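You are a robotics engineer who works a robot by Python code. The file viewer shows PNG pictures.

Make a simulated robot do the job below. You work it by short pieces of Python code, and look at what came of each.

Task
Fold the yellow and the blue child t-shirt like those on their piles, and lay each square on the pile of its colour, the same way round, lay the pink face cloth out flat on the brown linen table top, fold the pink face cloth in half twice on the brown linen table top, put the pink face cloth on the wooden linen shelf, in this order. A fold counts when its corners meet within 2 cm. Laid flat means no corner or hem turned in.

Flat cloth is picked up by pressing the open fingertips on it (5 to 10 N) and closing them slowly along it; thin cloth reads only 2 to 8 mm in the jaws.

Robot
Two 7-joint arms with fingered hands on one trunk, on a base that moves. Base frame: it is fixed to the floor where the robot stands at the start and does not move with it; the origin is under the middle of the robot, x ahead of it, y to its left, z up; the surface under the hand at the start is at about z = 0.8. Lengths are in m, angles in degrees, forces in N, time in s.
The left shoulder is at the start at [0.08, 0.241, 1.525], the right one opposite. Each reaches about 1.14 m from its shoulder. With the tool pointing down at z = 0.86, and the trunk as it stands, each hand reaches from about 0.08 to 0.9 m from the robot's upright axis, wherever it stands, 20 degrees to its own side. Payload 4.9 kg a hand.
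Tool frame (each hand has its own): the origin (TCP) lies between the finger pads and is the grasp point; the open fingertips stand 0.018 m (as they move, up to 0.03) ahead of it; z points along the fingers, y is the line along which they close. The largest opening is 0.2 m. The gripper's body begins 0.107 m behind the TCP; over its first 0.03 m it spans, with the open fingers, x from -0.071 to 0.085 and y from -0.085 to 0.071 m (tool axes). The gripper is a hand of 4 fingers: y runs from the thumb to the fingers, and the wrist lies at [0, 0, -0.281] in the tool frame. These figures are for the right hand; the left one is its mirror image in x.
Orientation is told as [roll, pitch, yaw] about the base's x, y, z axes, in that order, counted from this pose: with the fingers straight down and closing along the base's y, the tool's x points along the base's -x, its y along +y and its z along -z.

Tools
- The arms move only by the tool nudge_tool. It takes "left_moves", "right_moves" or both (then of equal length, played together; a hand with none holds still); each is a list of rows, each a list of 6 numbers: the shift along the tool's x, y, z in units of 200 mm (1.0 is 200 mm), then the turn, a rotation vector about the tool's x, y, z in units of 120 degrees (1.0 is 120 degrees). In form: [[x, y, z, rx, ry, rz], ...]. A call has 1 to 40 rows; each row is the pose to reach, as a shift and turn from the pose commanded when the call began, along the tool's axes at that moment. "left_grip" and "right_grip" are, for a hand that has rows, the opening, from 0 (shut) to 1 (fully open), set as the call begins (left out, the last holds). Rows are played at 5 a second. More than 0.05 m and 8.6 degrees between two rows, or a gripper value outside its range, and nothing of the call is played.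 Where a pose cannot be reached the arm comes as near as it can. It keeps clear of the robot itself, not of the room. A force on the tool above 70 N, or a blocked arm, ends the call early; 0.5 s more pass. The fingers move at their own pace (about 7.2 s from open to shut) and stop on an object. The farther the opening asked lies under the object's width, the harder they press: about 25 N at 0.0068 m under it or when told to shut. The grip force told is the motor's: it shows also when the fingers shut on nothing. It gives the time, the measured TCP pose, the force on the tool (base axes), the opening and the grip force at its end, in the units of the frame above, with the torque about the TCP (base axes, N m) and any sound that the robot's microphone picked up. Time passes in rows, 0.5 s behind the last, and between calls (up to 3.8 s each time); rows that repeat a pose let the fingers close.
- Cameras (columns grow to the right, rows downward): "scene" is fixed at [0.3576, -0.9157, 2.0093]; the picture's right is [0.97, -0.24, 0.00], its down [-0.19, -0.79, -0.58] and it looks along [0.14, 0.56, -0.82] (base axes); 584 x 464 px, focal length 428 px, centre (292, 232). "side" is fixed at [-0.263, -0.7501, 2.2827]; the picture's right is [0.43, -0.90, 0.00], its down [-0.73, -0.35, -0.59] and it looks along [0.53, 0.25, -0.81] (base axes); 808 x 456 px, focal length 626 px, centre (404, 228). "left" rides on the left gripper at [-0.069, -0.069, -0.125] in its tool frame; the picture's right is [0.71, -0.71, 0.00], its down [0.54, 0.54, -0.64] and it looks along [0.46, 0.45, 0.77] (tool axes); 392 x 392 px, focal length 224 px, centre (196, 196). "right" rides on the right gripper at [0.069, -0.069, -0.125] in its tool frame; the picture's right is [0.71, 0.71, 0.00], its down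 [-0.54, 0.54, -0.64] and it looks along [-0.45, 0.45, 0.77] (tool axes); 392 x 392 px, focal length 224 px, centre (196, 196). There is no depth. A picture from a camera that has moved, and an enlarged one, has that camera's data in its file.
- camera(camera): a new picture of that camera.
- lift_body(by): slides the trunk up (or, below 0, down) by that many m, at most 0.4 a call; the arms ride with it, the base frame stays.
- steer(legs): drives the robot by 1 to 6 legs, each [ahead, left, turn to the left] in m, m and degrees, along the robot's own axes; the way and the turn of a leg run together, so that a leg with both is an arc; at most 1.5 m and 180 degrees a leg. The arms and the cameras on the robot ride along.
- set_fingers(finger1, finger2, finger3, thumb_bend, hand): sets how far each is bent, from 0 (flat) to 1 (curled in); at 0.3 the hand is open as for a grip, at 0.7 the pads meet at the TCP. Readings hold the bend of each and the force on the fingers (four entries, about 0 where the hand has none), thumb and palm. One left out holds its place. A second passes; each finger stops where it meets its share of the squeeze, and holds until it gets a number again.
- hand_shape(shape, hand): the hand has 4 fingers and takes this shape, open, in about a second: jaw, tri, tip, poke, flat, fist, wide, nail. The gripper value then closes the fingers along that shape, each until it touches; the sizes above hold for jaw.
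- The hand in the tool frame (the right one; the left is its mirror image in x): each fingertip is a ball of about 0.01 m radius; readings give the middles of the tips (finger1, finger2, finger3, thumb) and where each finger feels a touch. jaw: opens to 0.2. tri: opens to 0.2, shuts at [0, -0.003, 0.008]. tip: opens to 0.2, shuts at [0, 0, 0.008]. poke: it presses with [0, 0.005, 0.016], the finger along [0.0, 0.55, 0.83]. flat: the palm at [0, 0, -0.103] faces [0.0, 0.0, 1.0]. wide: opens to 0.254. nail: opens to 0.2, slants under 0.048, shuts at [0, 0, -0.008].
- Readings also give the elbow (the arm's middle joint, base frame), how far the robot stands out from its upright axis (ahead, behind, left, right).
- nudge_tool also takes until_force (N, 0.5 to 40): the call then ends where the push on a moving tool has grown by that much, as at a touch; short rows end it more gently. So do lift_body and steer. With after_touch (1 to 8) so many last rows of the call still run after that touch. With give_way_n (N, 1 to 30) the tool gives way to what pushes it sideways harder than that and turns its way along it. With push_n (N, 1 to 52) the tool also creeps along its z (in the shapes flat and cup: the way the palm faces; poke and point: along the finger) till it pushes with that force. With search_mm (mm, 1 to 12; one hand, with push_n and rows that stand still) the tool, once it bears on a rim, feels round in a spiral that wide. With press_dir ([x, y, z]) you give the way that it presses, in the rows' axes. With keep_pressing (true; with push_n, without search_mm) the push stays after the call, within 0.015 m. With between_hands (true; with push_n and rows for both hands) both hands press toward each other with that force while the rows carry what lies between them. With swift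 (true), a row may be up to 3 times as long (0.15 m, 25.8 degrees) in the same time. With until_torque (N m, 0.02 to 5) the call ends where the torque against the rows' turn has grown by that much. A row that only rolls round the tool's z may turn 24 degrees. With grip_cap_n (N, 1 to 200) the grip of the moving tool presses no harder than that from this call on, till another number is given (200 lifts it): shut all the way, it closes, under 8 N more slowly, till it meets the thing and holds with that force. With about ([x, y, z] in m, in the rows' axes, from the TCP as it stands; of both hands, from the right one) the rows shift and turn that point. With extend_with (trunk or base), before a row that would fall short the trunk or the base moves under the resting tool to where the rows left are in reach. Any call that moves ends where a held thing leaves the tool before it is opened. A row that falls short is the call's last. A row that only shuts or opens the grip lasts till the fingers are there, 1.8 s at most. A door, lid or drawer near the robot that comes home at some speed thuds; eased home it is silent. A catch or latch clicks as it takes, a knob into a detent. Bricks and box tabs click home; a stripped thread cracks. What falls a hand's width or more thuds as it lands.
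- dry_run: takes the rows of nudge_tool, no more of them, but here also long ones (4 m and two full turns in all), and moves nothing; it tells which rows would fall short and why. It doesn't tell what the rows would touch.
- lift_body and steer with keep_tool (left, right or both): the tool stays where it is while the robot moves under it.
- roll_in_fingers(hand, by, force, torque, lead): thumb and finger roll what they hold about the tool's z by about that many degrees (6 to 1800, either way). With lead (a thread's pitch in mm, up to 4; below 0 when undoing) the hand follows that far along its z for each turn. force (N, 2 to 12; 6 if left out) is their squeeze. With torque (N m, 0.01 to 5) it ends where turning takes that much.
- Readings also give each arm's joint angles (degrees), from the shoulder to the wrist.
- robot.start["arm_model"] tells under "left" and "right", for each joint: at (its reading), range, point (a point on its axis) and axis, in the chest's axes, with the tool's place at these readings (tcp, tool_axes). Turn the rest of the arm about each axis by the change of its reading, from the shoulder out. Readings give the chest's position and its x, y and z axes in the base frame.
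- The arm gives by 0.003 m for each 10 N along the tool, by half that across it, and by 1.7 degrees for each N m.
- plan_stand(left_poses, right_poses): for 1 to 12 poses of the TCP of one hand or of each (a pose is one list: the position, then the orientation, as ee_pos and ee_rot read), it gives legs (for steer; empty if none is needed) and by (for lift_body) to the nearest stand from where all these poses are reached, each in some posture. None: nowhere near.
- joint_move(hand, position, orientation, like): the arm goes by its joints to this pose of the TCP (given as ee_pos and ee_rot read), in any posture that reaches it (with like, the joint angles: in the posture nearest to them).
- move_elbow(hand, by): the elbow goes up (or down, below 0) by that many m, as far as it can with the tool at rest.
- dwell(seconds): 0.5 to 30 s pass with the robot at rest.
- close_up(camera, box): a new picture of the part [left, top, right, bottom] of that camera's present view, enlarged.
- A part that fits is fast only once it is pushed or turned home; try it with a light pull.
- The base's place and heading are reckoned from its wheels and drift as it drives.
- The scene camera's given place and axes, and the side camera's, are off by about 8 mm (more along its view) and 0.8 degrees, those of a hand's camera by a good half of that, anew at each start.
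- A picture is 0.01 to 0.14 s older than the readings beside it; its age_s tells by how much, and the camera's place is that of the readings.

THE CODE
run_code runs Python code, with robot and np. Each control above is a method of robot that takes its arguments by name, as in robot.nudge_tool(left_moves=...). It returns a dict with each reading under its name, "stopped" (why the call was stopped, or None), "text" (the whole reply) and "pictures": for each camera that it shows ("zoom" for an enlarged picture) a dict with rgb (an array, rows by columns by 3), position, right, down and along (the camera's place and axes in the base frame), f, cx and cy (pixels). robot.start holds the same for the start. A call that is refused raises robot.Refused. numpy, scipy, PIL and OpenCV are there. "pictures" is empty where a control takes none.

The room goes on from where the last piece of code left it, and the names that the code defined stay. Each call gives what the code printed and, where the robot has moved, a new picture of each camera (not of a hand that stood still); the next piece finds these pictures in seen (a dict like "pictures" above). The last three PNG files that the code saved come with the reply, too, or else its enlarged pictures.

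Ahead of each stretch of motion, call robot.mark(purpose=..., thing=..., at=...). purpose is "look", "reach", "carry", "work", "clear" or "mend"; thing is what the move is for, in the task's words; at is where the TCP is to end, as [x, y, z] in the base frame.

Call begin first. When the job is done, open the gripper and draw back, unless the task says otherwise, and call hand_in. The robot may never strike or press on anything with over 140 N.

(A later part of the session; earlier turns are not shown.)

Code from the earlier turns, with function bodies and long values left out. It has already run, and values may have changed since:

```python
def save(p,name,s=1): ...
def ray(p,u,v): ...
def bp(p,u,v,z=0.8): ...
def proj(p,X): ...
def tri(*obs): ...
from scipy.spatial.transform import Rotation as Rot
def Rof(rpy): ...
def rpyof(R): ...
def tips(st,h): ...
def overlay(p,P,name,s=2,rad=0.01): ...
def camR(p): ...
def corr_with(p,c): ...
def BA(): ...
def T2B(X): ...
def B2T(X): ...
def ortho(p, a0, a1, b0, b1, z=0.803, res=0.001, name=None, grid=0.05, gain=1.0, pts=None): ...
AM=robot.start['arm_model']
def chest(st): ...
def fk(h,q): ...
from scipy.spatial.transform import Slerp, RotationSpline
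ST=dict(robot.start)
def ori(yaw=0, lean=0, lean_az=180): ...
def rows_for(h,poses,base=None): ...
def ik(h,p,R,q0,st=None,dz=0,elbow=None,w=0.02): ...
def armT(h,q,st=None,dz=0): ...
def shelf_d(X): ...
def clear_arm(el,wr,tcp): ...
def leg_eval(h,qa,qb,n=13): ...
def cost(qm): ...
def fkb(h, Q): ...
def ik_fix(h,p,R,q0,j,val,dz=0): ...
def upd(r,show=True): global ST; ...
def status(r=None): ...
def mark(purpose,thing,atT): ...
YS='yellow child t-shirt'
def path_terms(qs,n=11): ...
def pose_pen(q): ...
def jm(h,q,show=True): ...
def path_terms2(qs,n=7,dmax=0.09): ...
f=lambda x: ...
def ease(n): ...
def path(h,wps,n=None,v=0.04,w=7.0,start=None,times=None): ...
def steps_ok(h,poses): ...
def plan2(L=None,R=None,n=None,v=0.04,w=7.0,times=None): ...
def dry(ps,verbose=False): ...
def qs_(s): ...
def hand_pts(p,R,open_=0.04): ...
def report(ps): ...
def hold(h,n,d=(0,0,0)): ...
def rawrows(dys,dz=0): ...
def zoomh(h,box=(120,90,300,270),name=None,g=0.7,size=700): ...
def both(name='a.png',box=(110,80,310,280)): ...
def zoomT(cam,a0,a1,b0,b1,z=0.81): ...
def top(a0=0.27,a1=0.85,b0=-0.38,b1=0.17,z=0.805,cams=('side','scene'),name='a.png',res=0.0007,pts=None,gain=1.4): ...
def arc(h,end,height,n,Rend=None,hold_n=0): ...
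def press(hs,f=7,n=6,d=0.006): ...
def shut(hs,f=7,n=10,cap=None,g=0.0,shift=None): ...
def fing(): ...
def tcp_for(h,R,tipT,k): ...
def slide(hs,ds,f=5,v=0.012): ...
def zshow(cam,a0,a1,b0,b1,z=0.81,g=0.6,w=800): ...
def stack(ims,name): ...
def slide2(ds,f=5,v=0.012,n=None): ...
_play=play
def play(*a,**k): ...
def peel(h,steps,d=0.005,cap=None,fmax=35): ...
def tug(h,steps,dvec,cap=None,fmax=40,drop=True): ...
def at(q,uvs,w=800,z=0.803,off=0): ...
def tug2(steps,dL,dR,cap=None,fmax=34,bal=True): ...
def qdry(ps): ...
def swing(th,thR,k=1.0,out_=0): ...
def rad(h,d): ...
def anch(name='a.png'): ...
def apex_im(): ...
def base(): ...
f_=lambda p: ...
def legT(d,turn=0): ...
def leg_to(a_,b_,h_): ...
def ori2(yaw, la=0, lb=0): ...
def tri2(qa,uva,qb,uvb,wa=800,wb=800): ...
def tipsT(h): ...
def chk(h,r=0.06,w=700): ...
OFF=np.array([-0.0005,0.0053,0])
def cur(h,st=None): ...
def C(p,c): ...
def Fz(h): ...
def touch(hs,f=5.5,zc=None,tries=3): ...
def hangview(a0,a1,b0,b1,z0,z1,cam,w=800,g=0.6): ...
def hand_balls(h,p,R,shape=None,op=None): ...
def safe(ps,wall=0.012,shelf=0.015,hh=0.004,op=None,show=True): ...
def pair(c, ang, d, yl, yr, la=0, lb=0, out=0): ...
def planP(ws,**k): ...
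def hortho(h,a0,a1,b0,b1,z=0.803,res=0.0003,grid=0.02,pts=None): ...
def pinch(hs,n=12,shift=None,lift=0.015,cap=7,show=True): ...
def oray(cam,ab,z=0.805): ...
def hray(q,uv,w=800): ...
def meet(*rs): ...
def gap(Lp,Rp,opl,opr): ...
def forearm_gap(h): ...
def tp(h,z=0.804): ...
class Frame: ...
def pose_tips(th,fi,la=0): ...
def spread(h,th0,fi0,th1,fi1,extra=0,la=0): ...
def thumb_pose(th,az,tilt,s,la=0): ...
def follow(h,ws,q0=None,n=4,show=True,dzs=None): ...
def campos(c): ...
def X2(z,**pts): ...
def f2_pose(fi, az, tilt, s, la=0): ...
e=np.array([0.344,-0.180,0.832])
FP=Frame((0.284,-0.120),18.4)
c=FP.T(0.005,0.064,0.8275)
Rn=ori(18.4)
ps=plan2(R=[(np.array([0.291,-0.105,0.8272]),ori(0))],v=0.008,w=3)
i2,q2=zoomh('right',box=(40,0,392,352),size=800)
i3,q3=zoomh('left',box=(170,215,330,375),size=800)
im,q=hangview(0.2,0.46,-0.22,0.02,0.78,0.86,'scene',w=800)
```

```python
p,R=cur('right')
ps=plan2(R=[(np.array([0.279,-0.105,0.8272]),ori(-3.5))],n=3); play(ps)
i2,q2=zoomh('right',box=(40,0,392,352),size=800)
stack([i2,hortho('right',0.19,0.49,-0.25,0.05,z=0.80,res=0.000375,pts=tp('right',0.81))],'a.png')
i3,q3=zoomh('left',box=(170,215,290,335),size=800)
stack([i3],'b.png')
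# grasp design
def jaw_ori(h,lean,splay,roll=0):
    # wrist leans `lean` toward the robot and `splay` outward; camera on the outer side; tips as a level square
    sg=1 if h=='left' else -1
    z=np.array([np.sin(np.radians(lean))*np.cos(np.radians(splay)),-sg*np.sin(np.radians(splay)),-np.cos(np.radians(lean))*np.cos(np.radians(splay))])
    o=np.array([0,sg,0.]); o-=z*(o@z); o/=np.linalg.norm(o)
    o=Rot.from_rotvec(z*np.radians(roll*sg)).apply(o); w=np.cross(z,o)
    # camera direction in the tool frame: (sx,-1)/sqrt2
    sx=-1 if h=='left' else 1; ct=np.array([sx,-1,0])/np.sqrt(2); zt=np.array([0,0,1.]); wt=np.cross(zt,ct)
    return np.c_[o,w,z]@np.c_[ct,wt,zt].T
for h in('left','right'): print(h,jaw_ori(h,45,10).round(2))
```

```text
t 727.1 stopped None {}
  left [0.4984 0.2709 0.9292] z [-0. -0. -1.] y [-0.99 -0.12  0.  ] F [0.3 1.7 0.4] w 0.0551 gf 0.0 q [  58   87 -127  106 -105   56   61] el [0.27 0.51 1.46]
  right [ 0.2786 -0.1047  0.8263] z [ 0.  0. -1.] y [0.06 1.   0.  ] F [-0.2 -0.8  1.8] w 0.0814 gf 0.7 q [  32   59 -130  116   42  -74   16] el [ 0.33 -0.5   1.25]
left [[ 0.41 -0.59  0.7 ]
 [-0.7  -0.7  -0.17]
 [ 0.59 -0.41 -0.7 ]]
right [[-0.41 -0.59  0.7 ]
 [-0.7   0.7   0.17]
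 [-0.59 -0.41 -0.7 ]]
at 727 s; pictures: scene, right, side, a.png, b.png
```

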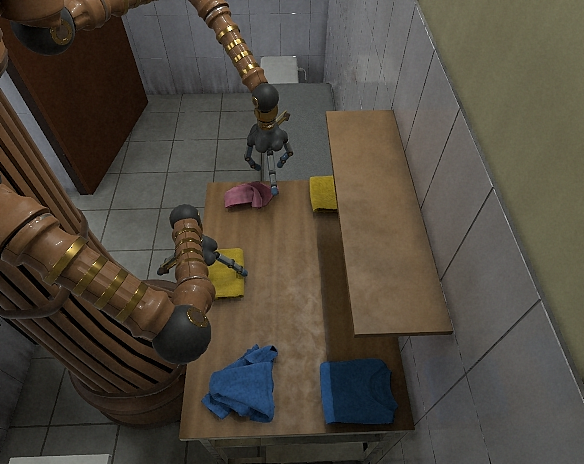

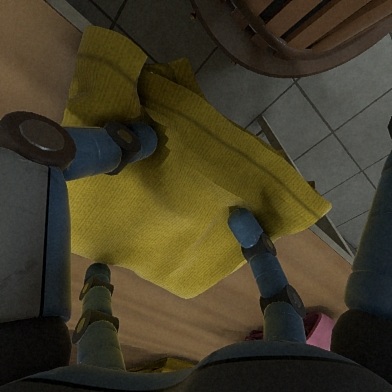

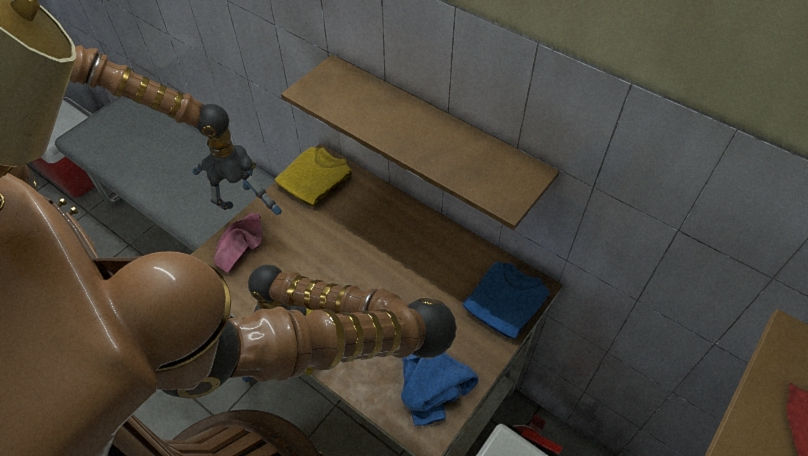

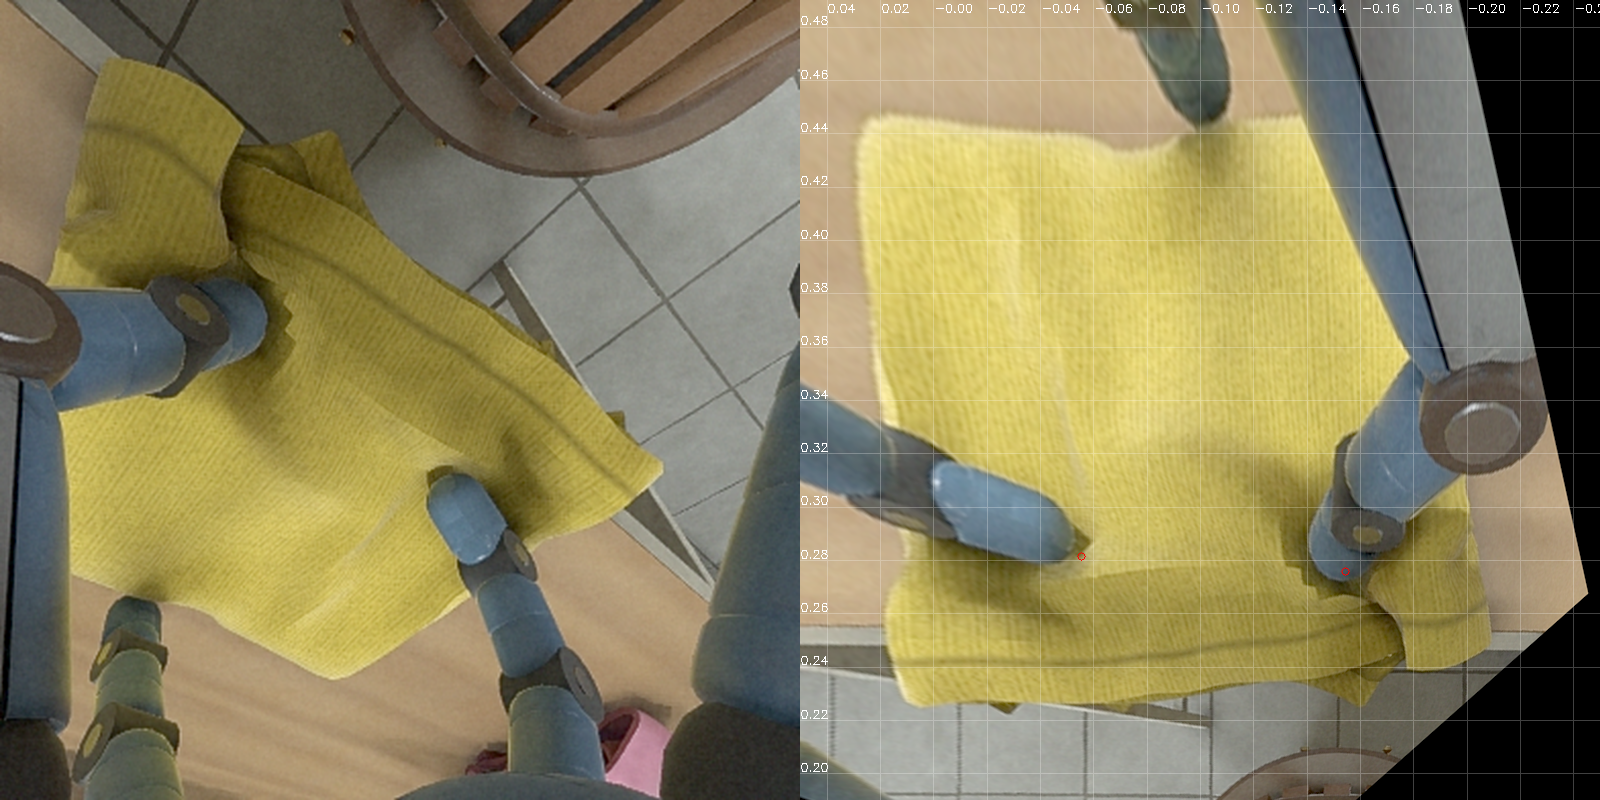

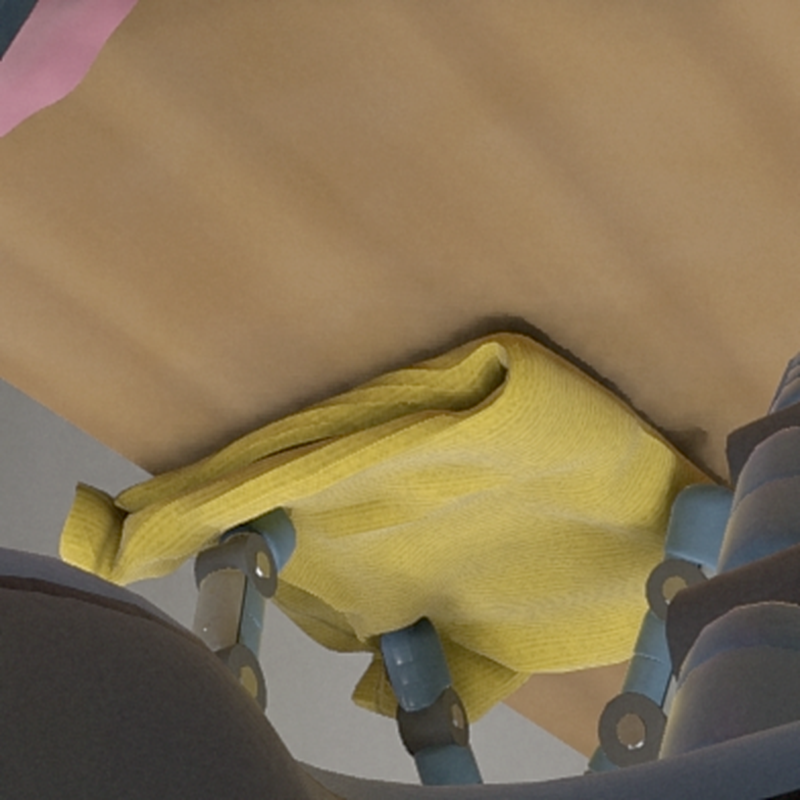

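```python
def st_at(a_,b_,dz=0,turn=0):
    a0,b0,h0=base(); c0,Rc=chest(ST); Rz=Rot.from_euler('z',turn,degrees=True).as_matrix()
    c=T2B([a_,b_,0])+Rz@(c0-T2B([a0,b0,0]))+[0,0,dz]
    return {'chest position':c,'chest axes':(Rz@Rc).T}
def follow2(h,ws,q0=None,n=5,show=True):
    # ws: (p,R,(a,b,dz))
    q=np.array(q0 if q0 is not None else ST[h+'_joint angles'],float); p0,R0_=cur(h); s0=np.r_[base()[:2],0]; out=[]
    rg=np.array(AM[h]['range'])
    for p,R,s1 in ws:
        sl=Slerp([0,1],Rot.from_matrix([R0_,R])); s1=np.array(s1,float); em=0
        for i in range(1,n+1):
            q,P,e=ik(h,p0+(p-p0)*i/n,sl(i/n).as_matrix(),q,st=st_at(*(s0+(s1-s0)*i/n))); em=max(em,e)
        p0,R0_,s0=p,R,s1
        w=p+R@np.array([0,0,-0.281]); Pf=w+np.outer(np.linspace(0,1,30),P[3]-w)
        mg=np.minimum(q-rg[:,0],rg[:,1]-q)
        if show: print(p.round(2),q.round(0),'el',P[3].round(2),'err %.3f'%em,'fa gap %.3f'%(shelf_d(Pf).min()-0.046),'lim',mg.argmin()+1,int(mg.min()))
    return q
for roll in (0,90):
  for h,sg in(('left',1),('right',-1)):
    print(h,roll)
    B0=(*base()[:2],0); B1=(-0.27,-0.10,-0.12); B2=(-0.07,0.18,-0.12)
    ws=[(np.array([0.42,-0.10+sg*0.2,0.95]),jaw_ori(h,0,0,roll),B0),(np.array([0.42,-0.10+sg*0.2,0.95]),jaw_ori(h,0,0,roll),B1),(np.array([0.25,-0.10+sg*0.066,0.81]),jaw_ori(h,45,10,roll),B1),(np.array([0.36,-0.10+sg*0.066,1.0]),jaw_ori(h,45,10,roll),B1),(np.array([0.56,0.22+sg*0.066,1.0]),jaw_ori(h,45,10,roll),B2),(np.array([0.79,0.22+sg*0.066,0.87]),jaw_ori(h,32,10,roll),B2)]
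    follow2(h,ws)
```

```text
left 0
[0.42 0.1  0.95] [  51.   77. -121.  120. -118.   71.  122.] el [0.3  0.47 1.38] err 0.000 fa gap 0.212 lim 3 25
[0.42 0.1  0.95] [  42.   85. -105.   97.  -97.   76.  101.] el [0.16 0.41 1.33] err 0.000 fa gap 0.212 lim 2 38
[ 0.25 -0.03  0.81] [  23.   82. -138.  125. -164.   76.  172.] el [0.22 0.29 1.29] err 0.023 fa gap 0.425 lim 7 0
[ 0.36 -0.03  1.  ] [  33.   99. -126.  132. -161.   67.  168.] el [0.19 0.36 1.43] err 0.018 fa gap 0.461 lim 5 3
[0.56 0.29 1.  ] [  39.  100. -128.  134. -163.   63.  167.] el [0.37 0.67 1.44] err 0.000 fa gap 0.289 lim 5 0
[0.79 0.29 0.87] [  18.   97. -141.   83. -126.   22.  143.] el [0.44 0.54 1.4 ] err 0.000 fa gap 0.099 lim 3 6
right 0
[ 0.42 -0.3   0.95] [  43.   92. -133.  121.   67.  -53.  -51.] el [ 0.35 -0.61  1.49] err 0.000 fa gap 0.212 lim 3 14
[ 0.42 -0.3   0.95] [  37.   98. -118.   97.   95.  -61.  -79.] el [ 0.18 -0.58  1.43] err 0.000 fa gap 0.212 lim 2 26
[ 0.25 -0.17  0.81] [  45.   64. -139.  125.   -9.  -76.  -24.] el [ 0.1  -0.6   1.16] err 0.000 fa gap 0.538 lim 3 8
[ 0.36 -0.17  1.  ] [  43.   82. -115.  132.   19.  -74.  -33.] el [ 0.15 -0.62  1.3 ] err 0.000 fa gap 0.467 lim 4 14
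[0.56 0.15 1.  ] [  38.   80. -113.  130.   20.  -78.  -32.] el [ 0.38 -0.3   1.29] err 0.000 fa gap 0.263 lim 4 16
[0.79 0.15 0.87] [  24.   77. -111.   79.   50.  -46.  -60.] el [ 0.42 -0.2   1.27] err 0.000 fa gap 0.035 lim 3 36
left 90
[0.42 0.1  0.95] [  43.   89. -130.  120. -113.   57.   40.] el [0.35 0.43 1.47] err 0.000 fa gap 0.212 lim 3 17
[0.42 0.1  0.95] [  38.   96. -116.   97.  -87.   64.   11.] el [0.18 0.39 1.41] err 0.000 fa gap 0.212 lim 2 28
[ 0.25 -0.03  0.81] [  10.   88. -147.  125. -164.   78.  101.] el [0.25 0.19 1.33] err 0.022 fa gap 0.401 lim 3 0
[ 0.36 -0.03  1.  ] [  33.   99. -126.  132. -161.   66.   78.] el [0.2  0.36 1.43] err 0.016 fa gap 0.461 lim 5 3
[0.56 0.29 1.  ] [  38.  101. -128.  134. -163.   63.   78.] el [0.37 0.67 1.44] err 0.000 fa gap 0.289 lim 5 0
[0.79 0.29 0.87] [  18.   97. -142.   83. -126.   21.   54.] el [0.44 0.53 1.41] err 0.000 fa gap 0.099 lim 3 5
right 90
[ 0.42 -0.3   0.95] [  29.  104. -147.  121.   69.  -34. -130.] el [ 0.4  -0.52  1.58] err 0.000 fa gap 0.212 lim 3 0
[ 0.42 -0.3   0.95] [  30.  108. -131.   97.  108.  -49. -172.] el [ 0.2  -0.53  1.49] err 0.000 fa gap 0.212 lim 7 0
[ 0.25 -0.17  0.81] [  37.   70. -141.  125.   -7.  -77. -104.] el [ 0.15 -0.57  1.2 ] err 0.000 fa gap 0.488 lim 3 5
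[ 0.36 -0.17  1.  ] [  39.   91. -120.  132.   20.  -70. -112.] el [ 0.18 -0.59  1.37] err 0.000 fa gap 0.464 lim 4 14
[0.56 0.15 1.  ] [  33.   89. -119.  130.   22.  -74. -112.] el [ 0.4  -0.28  1.36] err 0.000 fa gap 0.257 lim 4 16
[0.79 0.15 0.87] [  20.   84. -121.   79.   54.  -39. -143.] el [ 0.43 -0.18  1.32] err 0.000 fa gap 0.031 lim 3 26
at 727 s; pictures: none, as the robot has not moved
```

```python
h='left';sg=1
for lean,splay in ((45,10),(45,16),(38,12),(32,12)):
  for ba,bb,dz in ((-0.27,-0.10,-0.0),(-0.30,-0.10,-0.15),(-0.30,-0.10,-0.28),(-0.30,-0.22,-0.15),(-0.30,-0.22,-0.28)):
    B0=(*base()[:2],0); B1=(ba,bb,dz)
    ws=[(np.array([0.42,-0.10+sg*0.2,0.95]),jaw_ori(h,0,0,90),B1),(np.array([0.245,-0.10+sg*0.066,0.81]),jaw_ori(h,lean,splay,90),B1)]
    q=follow2(h,ws,show=False); q2_=follow2('right',[(np.array([0.35,-0.3,0.95]),jaw_ori('right',0,0,0),B1),(np.array([0.245,-0.166,0.81]),jaw_ori('right',lean,splay,0),B1)],show=False)
    print(lean,splay,B1,q.round(0),q2_.round(0))
```

```text
45 10 (-0.27, -0.1, -0.0) [   8.   75. -147.  108. -164.   74.   96.] [  50.   52. -143.  109.  -19.  -65.  -26.]
45 10 (-0.3, -0.1, -0.15) [  10.   93. -147.  126. -164.   75.  102.] [  49.   63. -133.  127.   -5.  -75.  -32.]
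45 10 (-0.3, -0.1, -0.28) [  18.  106. -141.  140. -164.   75.  100.] [  46.   73. -122.  140.    8.  -84.  -33.]
45 10 (-0.3, -0.22, -0.15) [ 107.   39. -131.  129. -164.   58.  -12.] [  24.   65. -127.  119.    3.  -83.  -20.]
45 10 (-0.3, -0.22, -0.28) [  99.   38. -120.  143. -164.   76.   -7.] [  23.   76. -118.  132.   16.  -91.  -20.]
45 16 (-0.27, -0.1, -0.0) [ 107.   30. -143.  107. -164.   38.  -18.] [  60.   50. -144.  109.  -23.  -54.  -32.]
45 16 (-0.3, -0.1, -0.15) [ 107.   28. -135.  126. -164.   59.  -17.] [  57.   61. -134.  127.   -7.  -64.  -39.]
45 16 (-0.3, -0.1, -0.28) [  58.   65. -116.  140. -164.   74.   38.] [  55.   69. -122.  141.    6.  -74.  -41.]
45 16 (-0.3, -0.22, -0.15) [ 107.   41. -134.  128. -164.   51.  -10.] [  31.   63. -128.  121.   -2.  -75.  -25.]
45 16 (-0.3, -0.22, -0.28) [  87.   59. -122.  142. -164.   62.   15.] [  29.   73. -118.  133.   11.  -84.  -26.]
38 12 (-0.27, -0.1, -0.0) [  14.   77. -147.  110. -164.   63.   92.] [  52.   53. -140.  110.   -9.  -60.  -32.]
38 12 (-0.3, -0.1, -0.15) [  33.   82. -134.  126. -164.   66.   74.] [  50.   65. -129.  127.    5.  -70.  -37.]
38 12 (-0.3, -0.1, -0.28) [  46.   79. -120.  139. -160.   76.   59.] [  49.   74. -118.  139.   19.  -78.  -37.]
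38 12 (-0.3, -0.22, -0.15) [ 107.   35. -131.  129. -164.   65.  -12.] [  27.   66. -124.  120.   11.  -77.  -24.]
38 12 (-0.3, -0.22, -0.28) [  71.   76. -120.  142. -159.   65.   38.] [  26.   76. -114.  131.   24.  -84.  -24.]
32 12 (-0.27, -0.1, -0.0) [  54.   54. -130.  110. -164.   57.   38.] [  50.   56. -137.  111.    1.  -58.  -35.]
32 12 (-0.3, -0.1, -0.15) [  46.   71. -128.  126. -164.   66.   56.] [  49.   67. -126.  126.   15.  -68.  -39.]
32 12 (-0.3, -0.1, -0.28) [  45.   82. -117.  138. -150.   72.   57.] [  48.   76. -114.  138.   29.  -76.  -39.]
32 12 (-0.3, -0.22, -0.15) [  70.   69. -129.  129. -162.   57.   36.] [  28.   67. -121.  119.   19.  -74.  -27.]
32 12 (-0.3, -0.22, -0.28) [  68.   80. -117.  140. -148.   64.   38.] [  27.   77. -111.  130.   33.  -81.  -27.]
at 727 s; pictures: none, as the robot has not moved
```

```python
p,R=cur('right')
mark('reach',YS,np.array([0.235,-0.21,0.80]))
ps=plan2(R=[(p+[0,0,0.03],R),(np.array([0.36,-0.24,0.93]),jaw_ori('right',0,0,0))],v=0.04); safe(ps); play(ps)
r=upd(robot.hand_shape(shape='jaw',hand='right'),False); r=upd(robot.hand_shape(shape='jaw',hand='left'),False)
r=upd(robot.steer(legs=[leg_to(-0.255,-0.10,0)])); print(base())
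qs=top(0.17,0.47,-0.25,0.05,z=0.805,res=0.000375,name='a.png')
```

```text
right 10 rows; wall gap 0.400 shelf gap 0.271 zmin 0.830
hand-hand gap 0.210
t 729.8 stopped None {}
  left [0.4983 0.2706 0.9293] z [-0. -0. -1.] y [-0.99 -0.12  0.  ] F [0.1 1.4 0.6] w 0.0551 gf 0.1 q [  58   87 -127  106 -106   55   61] el [0.27 0.51 1.46]
  right [ 0.3599 -0.24    0.9297] z [-0.  0. -1.] y [-0.7   0.71  0.01] F [-1.1  1.7 -0.1] w 0.0928 gf 0.1 q [  39   87 -134  126   58  -58  -37] el [ 0.37 -0.59  1.45]
t 733.7 stopped None {}
  left [0.3182 0.2564 0.9296] z [-0. -0. -1.] y [-0.99 -0.12  0.  ] F [-0.  -0.9 -0.7] w 0.1991 gf 0.0 q [  58   87 -127  106 -105   55   61] el [0.09 0.5  1.46]
  right [ 0.178  -0.2541  0.9295] z [-0.  0. -1.] y [-0.7   0.71  0.  ] F [-0.9 -0.4  1.4] w 0.1994 gf 0.0 q [  39   87 -134  126   58  -58  -37] el [ 0.19 -0.6   1.45]
(np.float64(-0.259), np.float64(-0.099), 0.0)
at 734 s; pictures: scene, right, left, side, a.png
```

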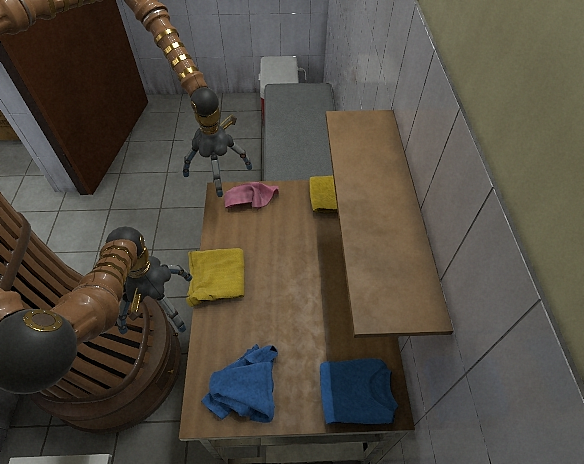

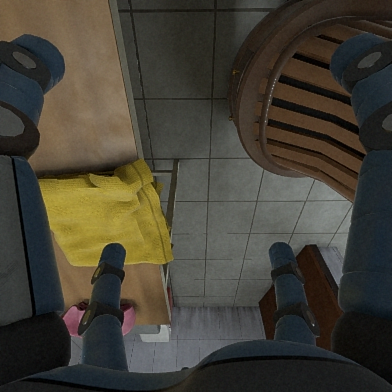

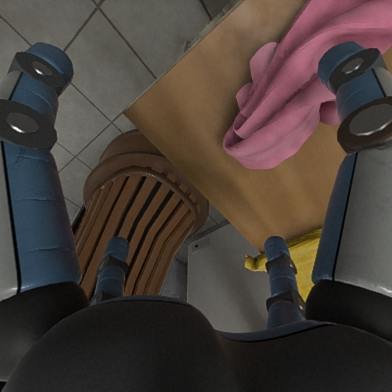

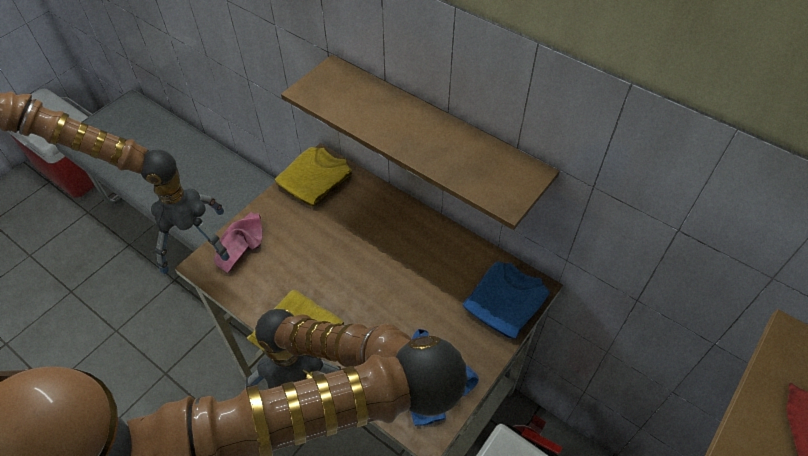

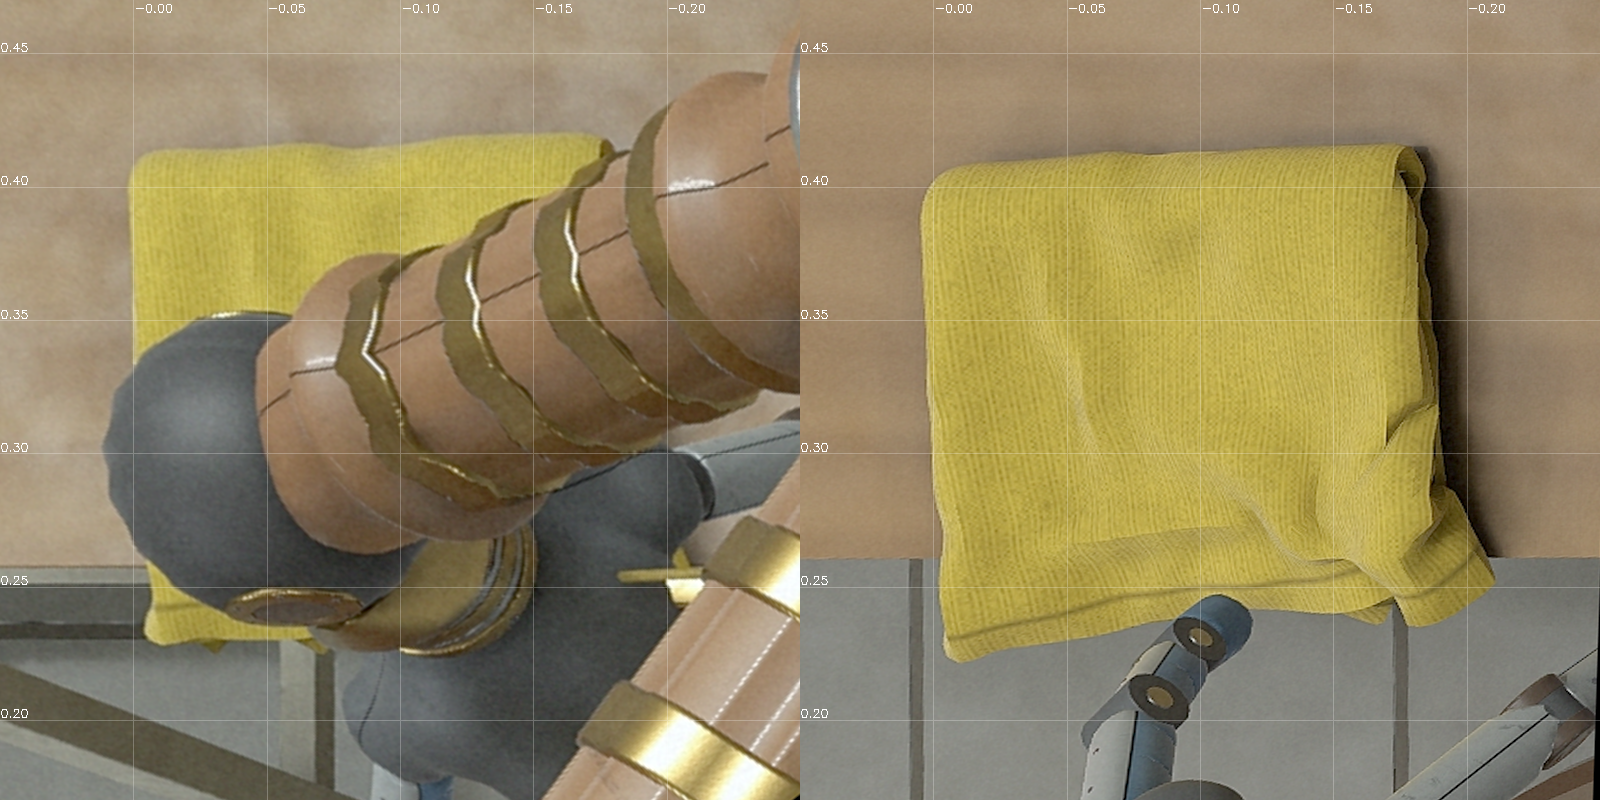

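```python
qs=chk('left',r=0.14,w=800)
qs2=top(0.60,0.87,0.10,0.36,z=0.835,res=0.00035,name='b.png')
i2,q2=zoomh('right',box=(90,130,230,290),size=800,name='c.png')
```

```text
at 734 s; pictures: a.png, b.png, c.png
```

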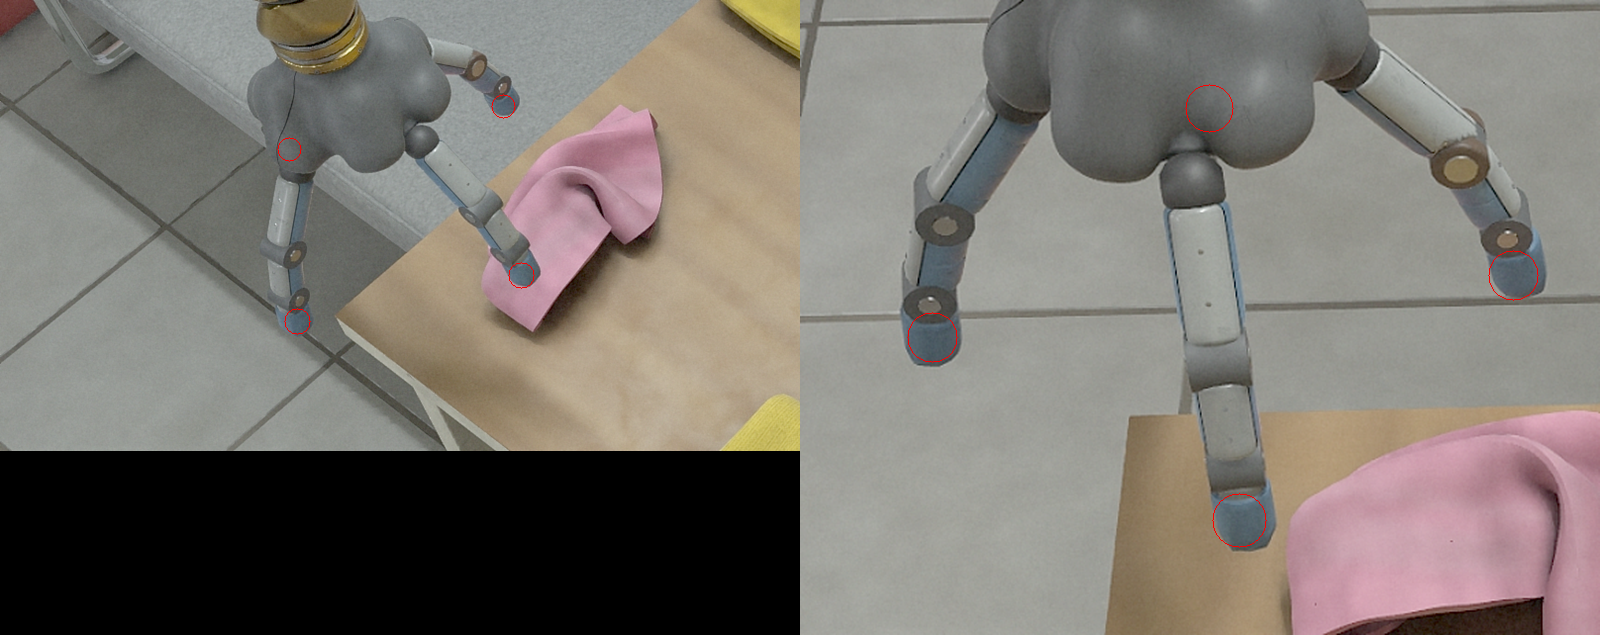

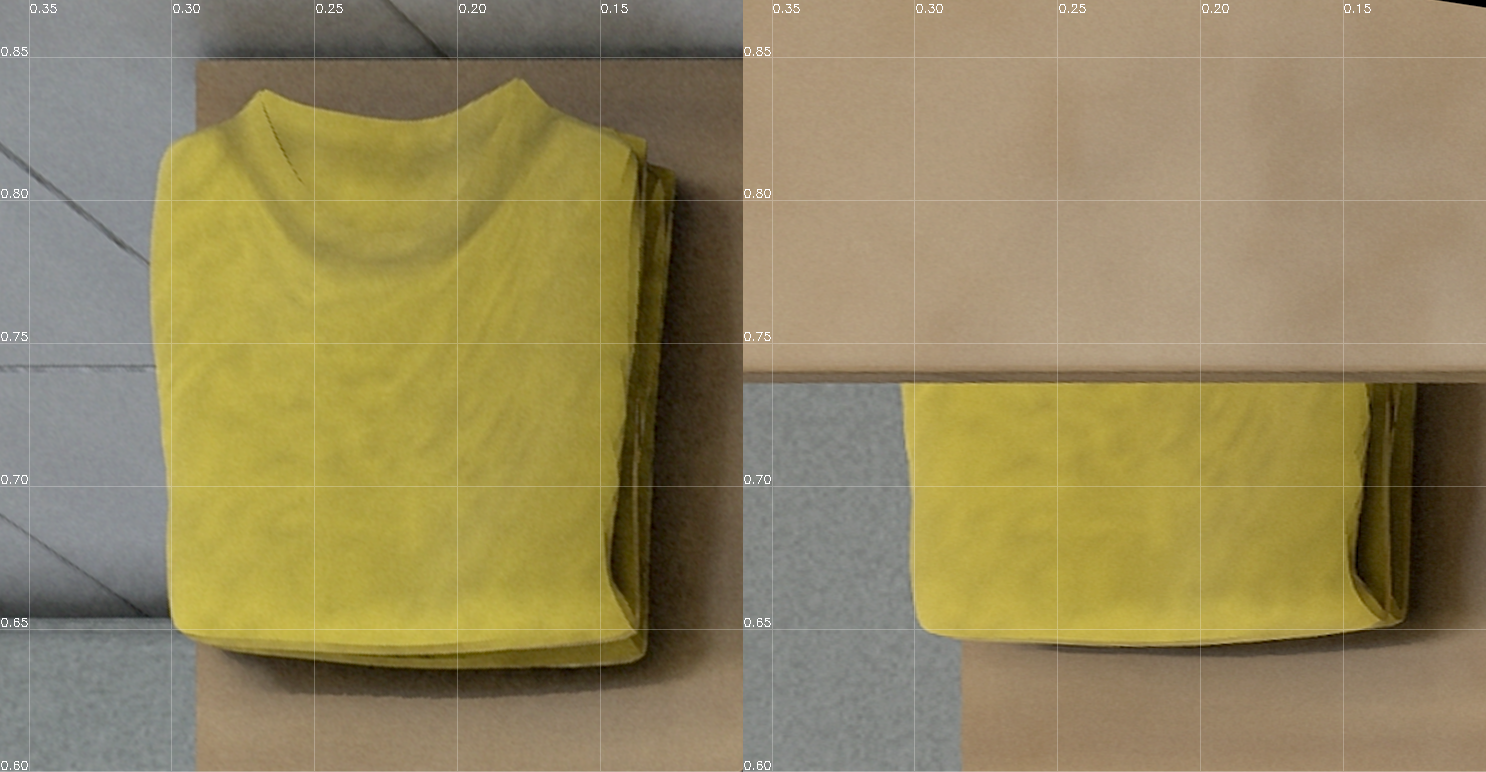

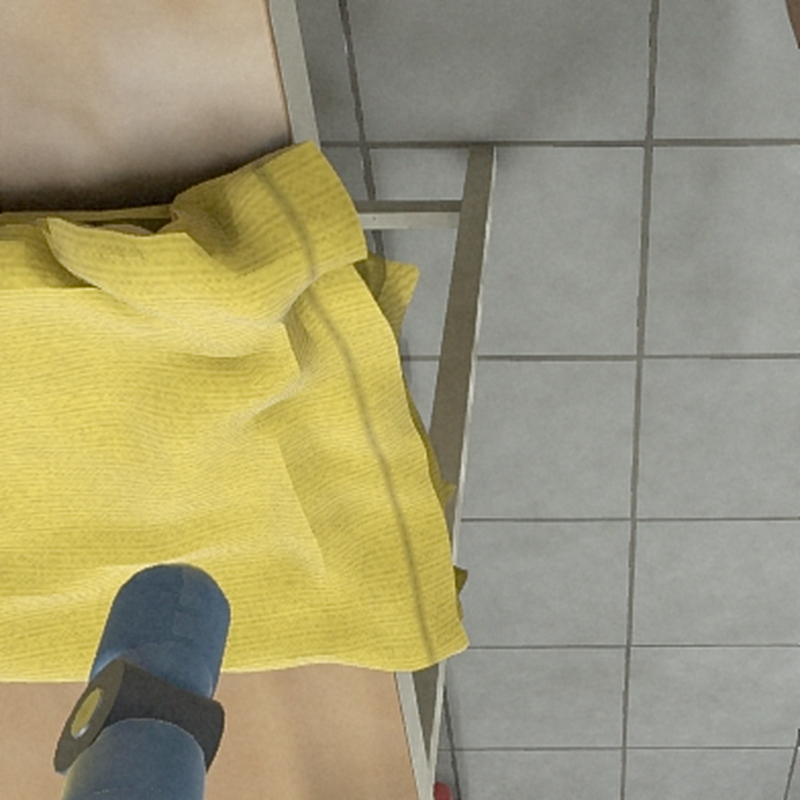

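```python
def q2pose(h,q):
    P,t,R=armT(h,q); return t+OFF,R,P
bc=-0.094
pl=np.array([0.195,bc+0.095,0.815]); Rl=jaw_ori('left',45,10); pr=np.array([0.195,bc-0.095,0.815]); Rr=jaw_ori('right',45,10)
qr=follow2('right',[(pr,Rr,(*base()[:2],0))])
qt,P,e=ik('left',pl-OFF,Rl,qr); print(qt.round(0),e,P[3])
q0=np.array(ST['left_joint angles'])
for s_ in np.linspace(0,1,11):
    t,R,P=q2pose('left',q0+(qt-q0)*s_); print(round(s_,1),t.round(3),R[:,2].round(2),'wrist',P[5].round(2),'el',P[3].round(2))
print(qdry({'right':[(pr,Rr)]}))
```

```text
[ 0.2  -0.19  0.82] [  59.   49. -147.  115.  -20.  -68.  -33.] el [ 0.   -0.6   1.19] err 0.018 fa gap 0.631 lim 3 0
[  62.   49. -147.  115.  -19.  -67.  -35.] 0.021764919127898085 [-0.01004273  0.40772154  1.18676294]
0.0 [0.313 0.256 0.932] [ 0. -0. -1.] wrist [0.31 0.25 1.21] el [0.08 0.5  1.46]
0.1 [0.282 0.164 0.91 ] [-0.02 -0.28 -0.96] wrist [0.29 0.24 1.18] el [0.08 0.5  1.43]
0.2 [0.263 0.08  0.909] [ 0.   -0.52 -0.85] wrist [0.26 0.22 1.15] el [0.07 0.49 1.4 ]
0.3 [0.258 0.012 0.92 ] [ 0.08 -0.69 -0.72] wrist [0.24 0.2  1.12] el [0.06 0.49 1.37]
0.4 [ 0.265 -0.036  0.935] [ 0.2  -0.79 -0.58] wrist [0.21 0.18 1.1 ] el [0.06 0.48 1.34]
0.5 [ 0.278 -0.064  0.943] [ 0.35 -0.81 -0.48] wrist [0.18 0.16 1.08] el [0.05 0.47 1.31]
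0.6 [ 0.291 -0.072  0.94 ] [ 0.5  -0.75 -0.43] wrist [0.15 0.13 1.06] el [0.04 0.46 1.28]
0.7 [ 0.296 -0.067  0.923] [ 0.63 -0.64 -0.44] wrist [0.12 0.11 1.05] el [0.03 0.45 1.26]
0.8 [ 0.288 -0.051  0.893] [ 0.71 -0.49 -0.51] wrist [0.09 0.08 1.04] el [0.01 0.44 1.23]
0.9 [ 0.261 -0.031  0.857] [ 0.72 -0.32 -0.61] wrist [0.06 0.05 1.03] el [0.   0.42 1.21]
1.0 [ 0.214 -0.009  0.82 ] [ 0.66 -0.15 -0.74] wrist [0.03 0.03 1.03] el [-0.01  0.41  1.19]
(False, ['DRY right hand would fall short: row 1 (row 1: joint 3 at its end (1 is at the shoulder); short by 0.027 m and 9.0 degrees; another posture of the arm'])
at 734 s; pictures: scene, side
```

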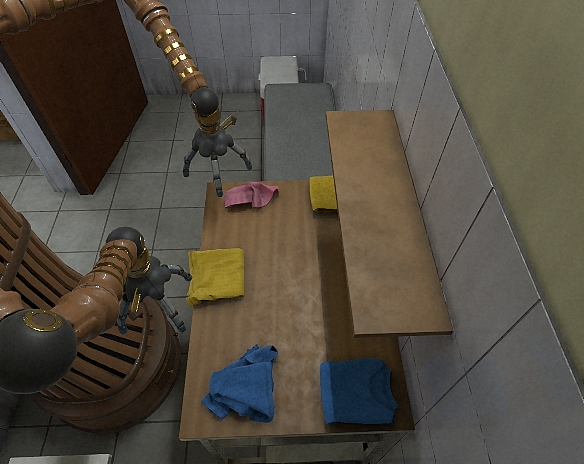

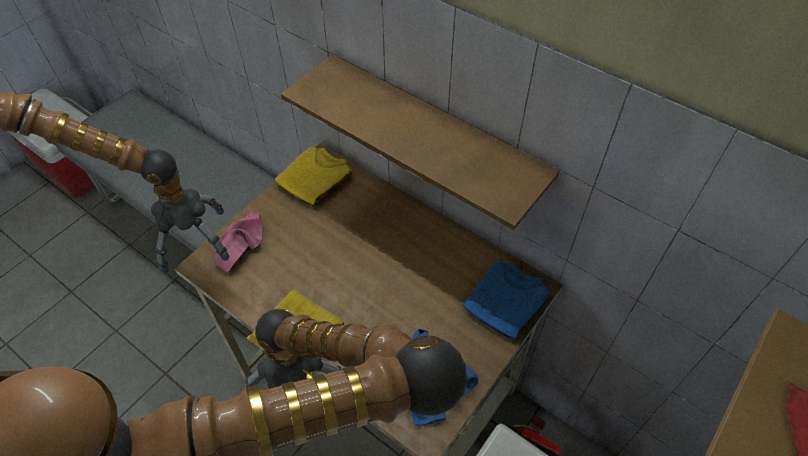

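```python
up=np.array([0,0,0.15])
pl=np.array([0.195,bc+0.10,0.80]); pr=np.array([0.195,bc-0.10,0.80])
qr=follow2('right',[(pr+up,Rr,(*base()[:2],0))])
qt,P,e=ik('left',pl+up-OFF,Rl,qr); print(qt.round(0),e,P[3])
n=26; ss=ease(n)
p0,R0_=cur('left'); t0,Rq0,_=q2pose('left',q0)
Lp=[]
for s_ in ss:
    q=q0+(qt-q0)*s_; q[0]+=12*np.sin(np.pi*s_)
    t,R,P=q2pose('left',q); t1,R1_,_=q2pose('left',qt)
    Lp.append((t+(p0-t0)*(1-s_)+(pl+up-t1)*s_,R))
Lp[-1]=(pl+up,Rl)
for p,R in Lp[::3]: print(p.round(3),R[:,2].round(2))
Rp=path('right',[(pr+up,Rr)],n=n)
ps={'left':Lp,'right':Rp}
print(steps_ok('left',Lp),steps_ok('right',Rp))
print([round(gap(Lp[i],Rp[i],max(0.035,0.2-0.0278*0.2*i),max(0.035,0.2-0.0278*0.2*i)),3) for i in range(0,n,2)])
print(robot.dry_run(left_moves=rows_for('left',Lp),right_moves=rows_for('right',Rp))['text'][:600])
```

```text
[ 0.2  -0.19  0.95] [  47.   66. -147.  134.  -15.  -83.  -20.] el [ 0.11 -0.62  1.29] err 0.000 fa gap 0.546 lim 3 0
[  57.   62. -147.  134.  -17.  -79.  -30.] 6.149618865936047e-05 [0.04727916 0.44383842 1.26516579]
[0.309 0.24  0.925] [-0.   -0.07 -1.  ]
[0.28  0.174 0.92 ] [ 0.01 -0.32 -0.95]
[0.265 0.097 0.94 ] [ 0.09 -0.59 -0.8 ]
[0.273 0.034 0.982] [ 0.28 -0.76 -0.59]
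[0.295 0.001 1.02 ] [ 0.5  -0.76 -0.41]
[ 0.307 -0.009  1.031] [ 0.69 -0.64 -0.35]
[ 0.292 -0.009  1.012] [ 0.77 -0.48 -0.42]
[ 0.253 -0.005  0.98 ] [ 0.77 -0.32 -0.56]
[0.208 0.003 0.955] [ 0.71 -0.2  -0.67]
(np.float64(0.027359080171105988), np.float64(6.452995679951305)) (np.float64(0.0031547974845555302), np.float64(2.2222819414803596))
[np.float64(0.284), np.float64(0.247), np.float64(0.206), np.float64(0.165), np.float64(0.137), np.float64(0.128), np.float64(0.093), np.float64(0.079), np.float64(0.07), np.float64(0.069), np.float64(0.071), np.float64(0.078), np.float64(0.074)]
left hand would fall short: row 26 (row 26: the arm would meet the robot's body; short by 0.007 m and 2.0 degrees; another posture of the arm reaches the last pose; with extend_with the robot looks for a place from which the rows are in reach)
left fingertips at the last pose, as now bent (base frame): [[0.168, 0.042, 0.879], [0.119, -0.104, 0.899], [0.225, -0.127, 1.009], [0.276, 0.019, 0.99]]
right fingertips at the last pose, as now bent (base frame): [[0.096, -0.3, 0.88], [0.109, -0.147, 0.899], [0.217, -0.17, 1.009], [0.204, -0.323, 0.99]]
at 734 s; pictures: scene, side
```

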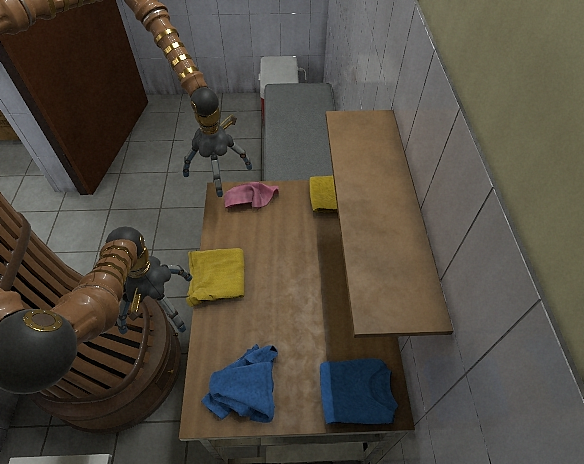

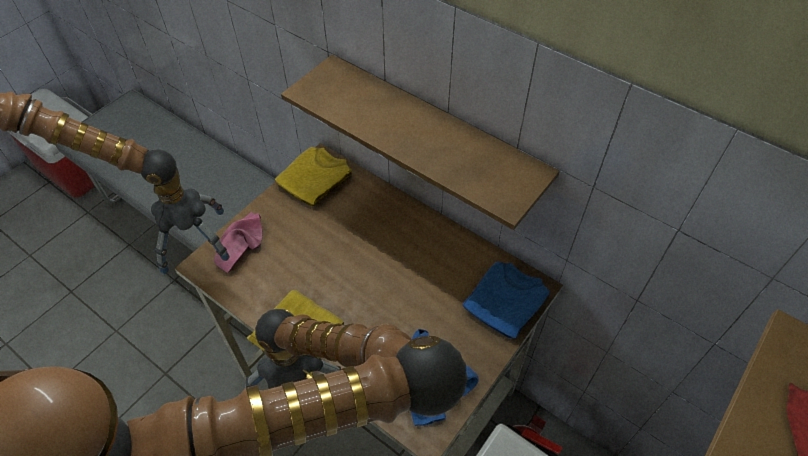

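```python
bc=-0.096
pl=np.array([0.222,bc+0.09,0.82]); pr=np.array([0.222,bc-0.09,0.82])
qr=follow2('right',[(pr+up,Rr,(*base()[:2],0))])
qt,P,e=ik('left',pl+up-OFF,Rl,qr); print(qt.round(0),e,P[3])
n=23; ss=ease(n); Lp=[]
t1,R1_,_=q2pose('left',qt)
for s_ in ss:
    q=q0+(qt-q0)*s_; q[0]+=13*np.sin(np.pi*s_)
    t,R,P=q2pose('left',q); Lp.append((t+(p0-t0)*(1-s_)+(pl+up-t1)*s_,R))
Lp[-1]=(pl+up,Rl)
Rp=path('right',[(np.array([0.20,-0.25,0.96]),jaw_ori('right',30,8)),(pr+up,Rr)],n=n,times=[0.65,1])
ps={'left':Lp,'right':Rp}
print(steps_ok('left',Lp),[round(float(gap(Lp[i],Rp[i],max(0.105,0.2-0.0278*0.2*i),max(0.105,0.2-0.0278*0.2*i))),3) for i in range(0,n,2)])
mark('reach',YS,np.array([0.262,bc+0.066,0.833]))
play(ps,lg=0.105/0.2,rg_=0.105/0.2)
fing()
```

```text
[ 0.22 -0.19  0.97] [  41.   72. -144.  134.   -9.  -83.  -16.] el [ 0.15 -0.59  1.33] err 0.000 fa gap 0.507 lim 3 3
[  41.   72. -144.  135.  -10.  -82.  -15.] 4.541725586089316e-07 [0.14844233 0.39539591 1.33654239]
(np.float64(0.032426643043040736), np.float64(7.114901355256078)) [0.281, 0.24, 0.195, 0.157, 0.145, 0.11, 0.093, 0.082, 0.068, 0.062, 0.052, 0.043]
DRY left hand would fall short: row 23 (row 23: joint 2, 5 at its end (1 is at the shoulder); short by 0.013 m and 4.0 degrees; another posture of the arm reaches the last pose; with extend_with the robot looks for a place from which the rows are in reach)
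left fingertips at the last pose, as now bent (base frame): [[0.192, 0.024, 0.899], [0.143, -0.121, 0.919], [0.249, -0.144, 1.029], [0.3, 0.002, 1.01]]
right fingertips at the last pose, as now bent (base frame): [[0.124, -0.298, 0.9], [0.137, -0.144, 0.919], [0.245, -0.167, 1.029], [0.232, -0.321, 1.01]]
Traceback (most recent call last):
  File "code278", line 15, in <module>
    play(ps,lg=0.105/0.2,rg_=0.105/0.2)
    ~~~~^^^^^^^^^^^^^^^^^^^^^^^^^^^^^^^
  File "code76", line 3, in play
    r=_play(*a,**k)
  File "code33", line 34, in play
    if check and not dry(part): raise RuntimeError('dry run falls short')
                                ^^^^^^^^^^^^^^^^^^^^^^^^^^^^^^^^^^^^^^^^^
RuntimeError: dry run falls short
at 734 s; pictures: scene, side
```

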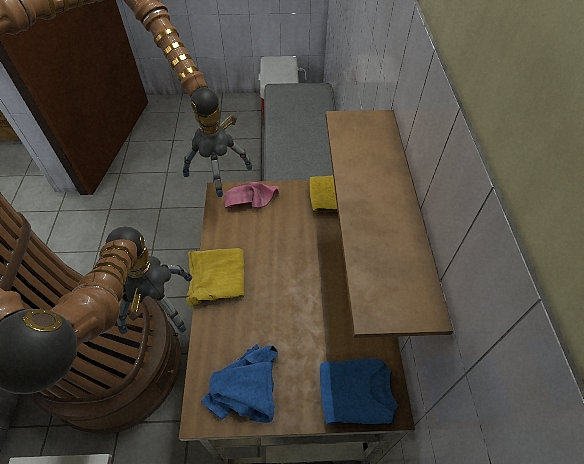

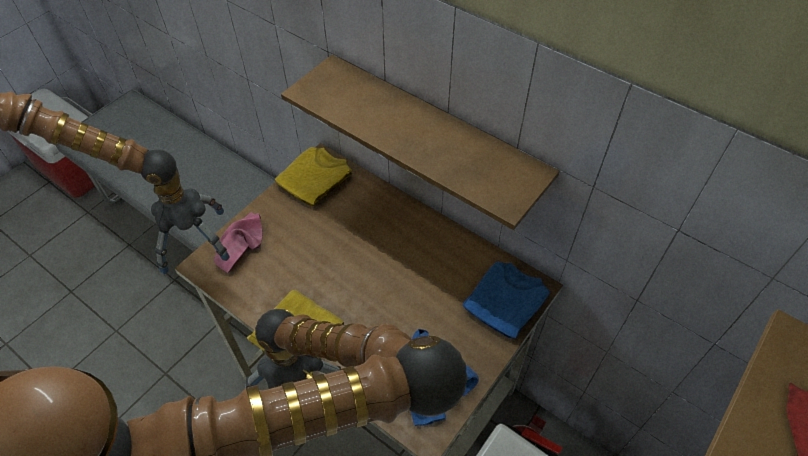

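```python
p0,R0_=cur('left')
ps=plan2(L=[(np.array([0.29,0.22,1.02]),ori2(105,0,8))],R=[(np.array([0.222,-0.26,0.97]),Rr)],n=14)
safe(ps); play(ps,lg=0.105/0.2,rg_=0.105/0.2)
tgt=np.array([0.225,0.02,0.97])
qt,P,e=ik('left',tgt-OFF,Rl,qr); q0=np.array(ST['left_joint angles']); print(qt.round(0),e)
for s_ in np.linspace(0,1,6):
    t,R,P=q2pose('left',q0+(qt-q0)*s_); print(round(s_,1),t.round(3),R[:,2].round(2),round(float(gap((t,R),cur('right'),0.105,0.105)),3))
```

```text
left 14 rows; wall gap 0.432 shelf gap 0.293 zmin 0.915
right 14 rows; wall gap 0.571 shelf gap 0.411 zmin 0.890
hand-hand gap 0.278
t 737.7 stopped None {}
  left [0.2896 0.2197 1.0202] z [-0.   -0.14 -0.99] y [-0.97 -0.26  0.04] F [ 0.   0.8 -0.6] w 0.1046 gf 0.0 q [  65   92 -120  117  -98   56   67] el [0.05 0.53 1.5 ]
  right [ 0.2228 -0.26    0.9698] z [ 0.7   0.17 -0.7 ] y [-0.59  0.7  -0.42] F [-2.4  0.1 -0.3] w 0.1046 gf 0.0 q [  62   71 -147  137  -16  -72  -28] el [ 0.03 -0.7   1.32]
[  44.   75. -147.  135.  -11.  -79.  -14.] 1.8879507107153167e-06
0.0 [0.284 0.219 1.023] [ 0.   -0.14 -0.99] 0.327
0.2 [0.246 0.033 1.036] [-0.   -0.62 -0.79] 0.163
0.4 [ 0.244 -0.078  1.079] [ 0.16 -0.85 -0.5 ] 0.095
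0.6 [ 0.269 -0.108  1.086] [ 0.43 -0.82 -0.38] 0.045
0.8 [ 0.274 -0.07   1.036] [ 0.66 -0.57 -0.49] 0.065
1.0 [0.225 0.02  0.97 ] [ 0.7  -0.17 -0.7 ] 0.143
at 738 s; pictures: scene, right, left, side
```

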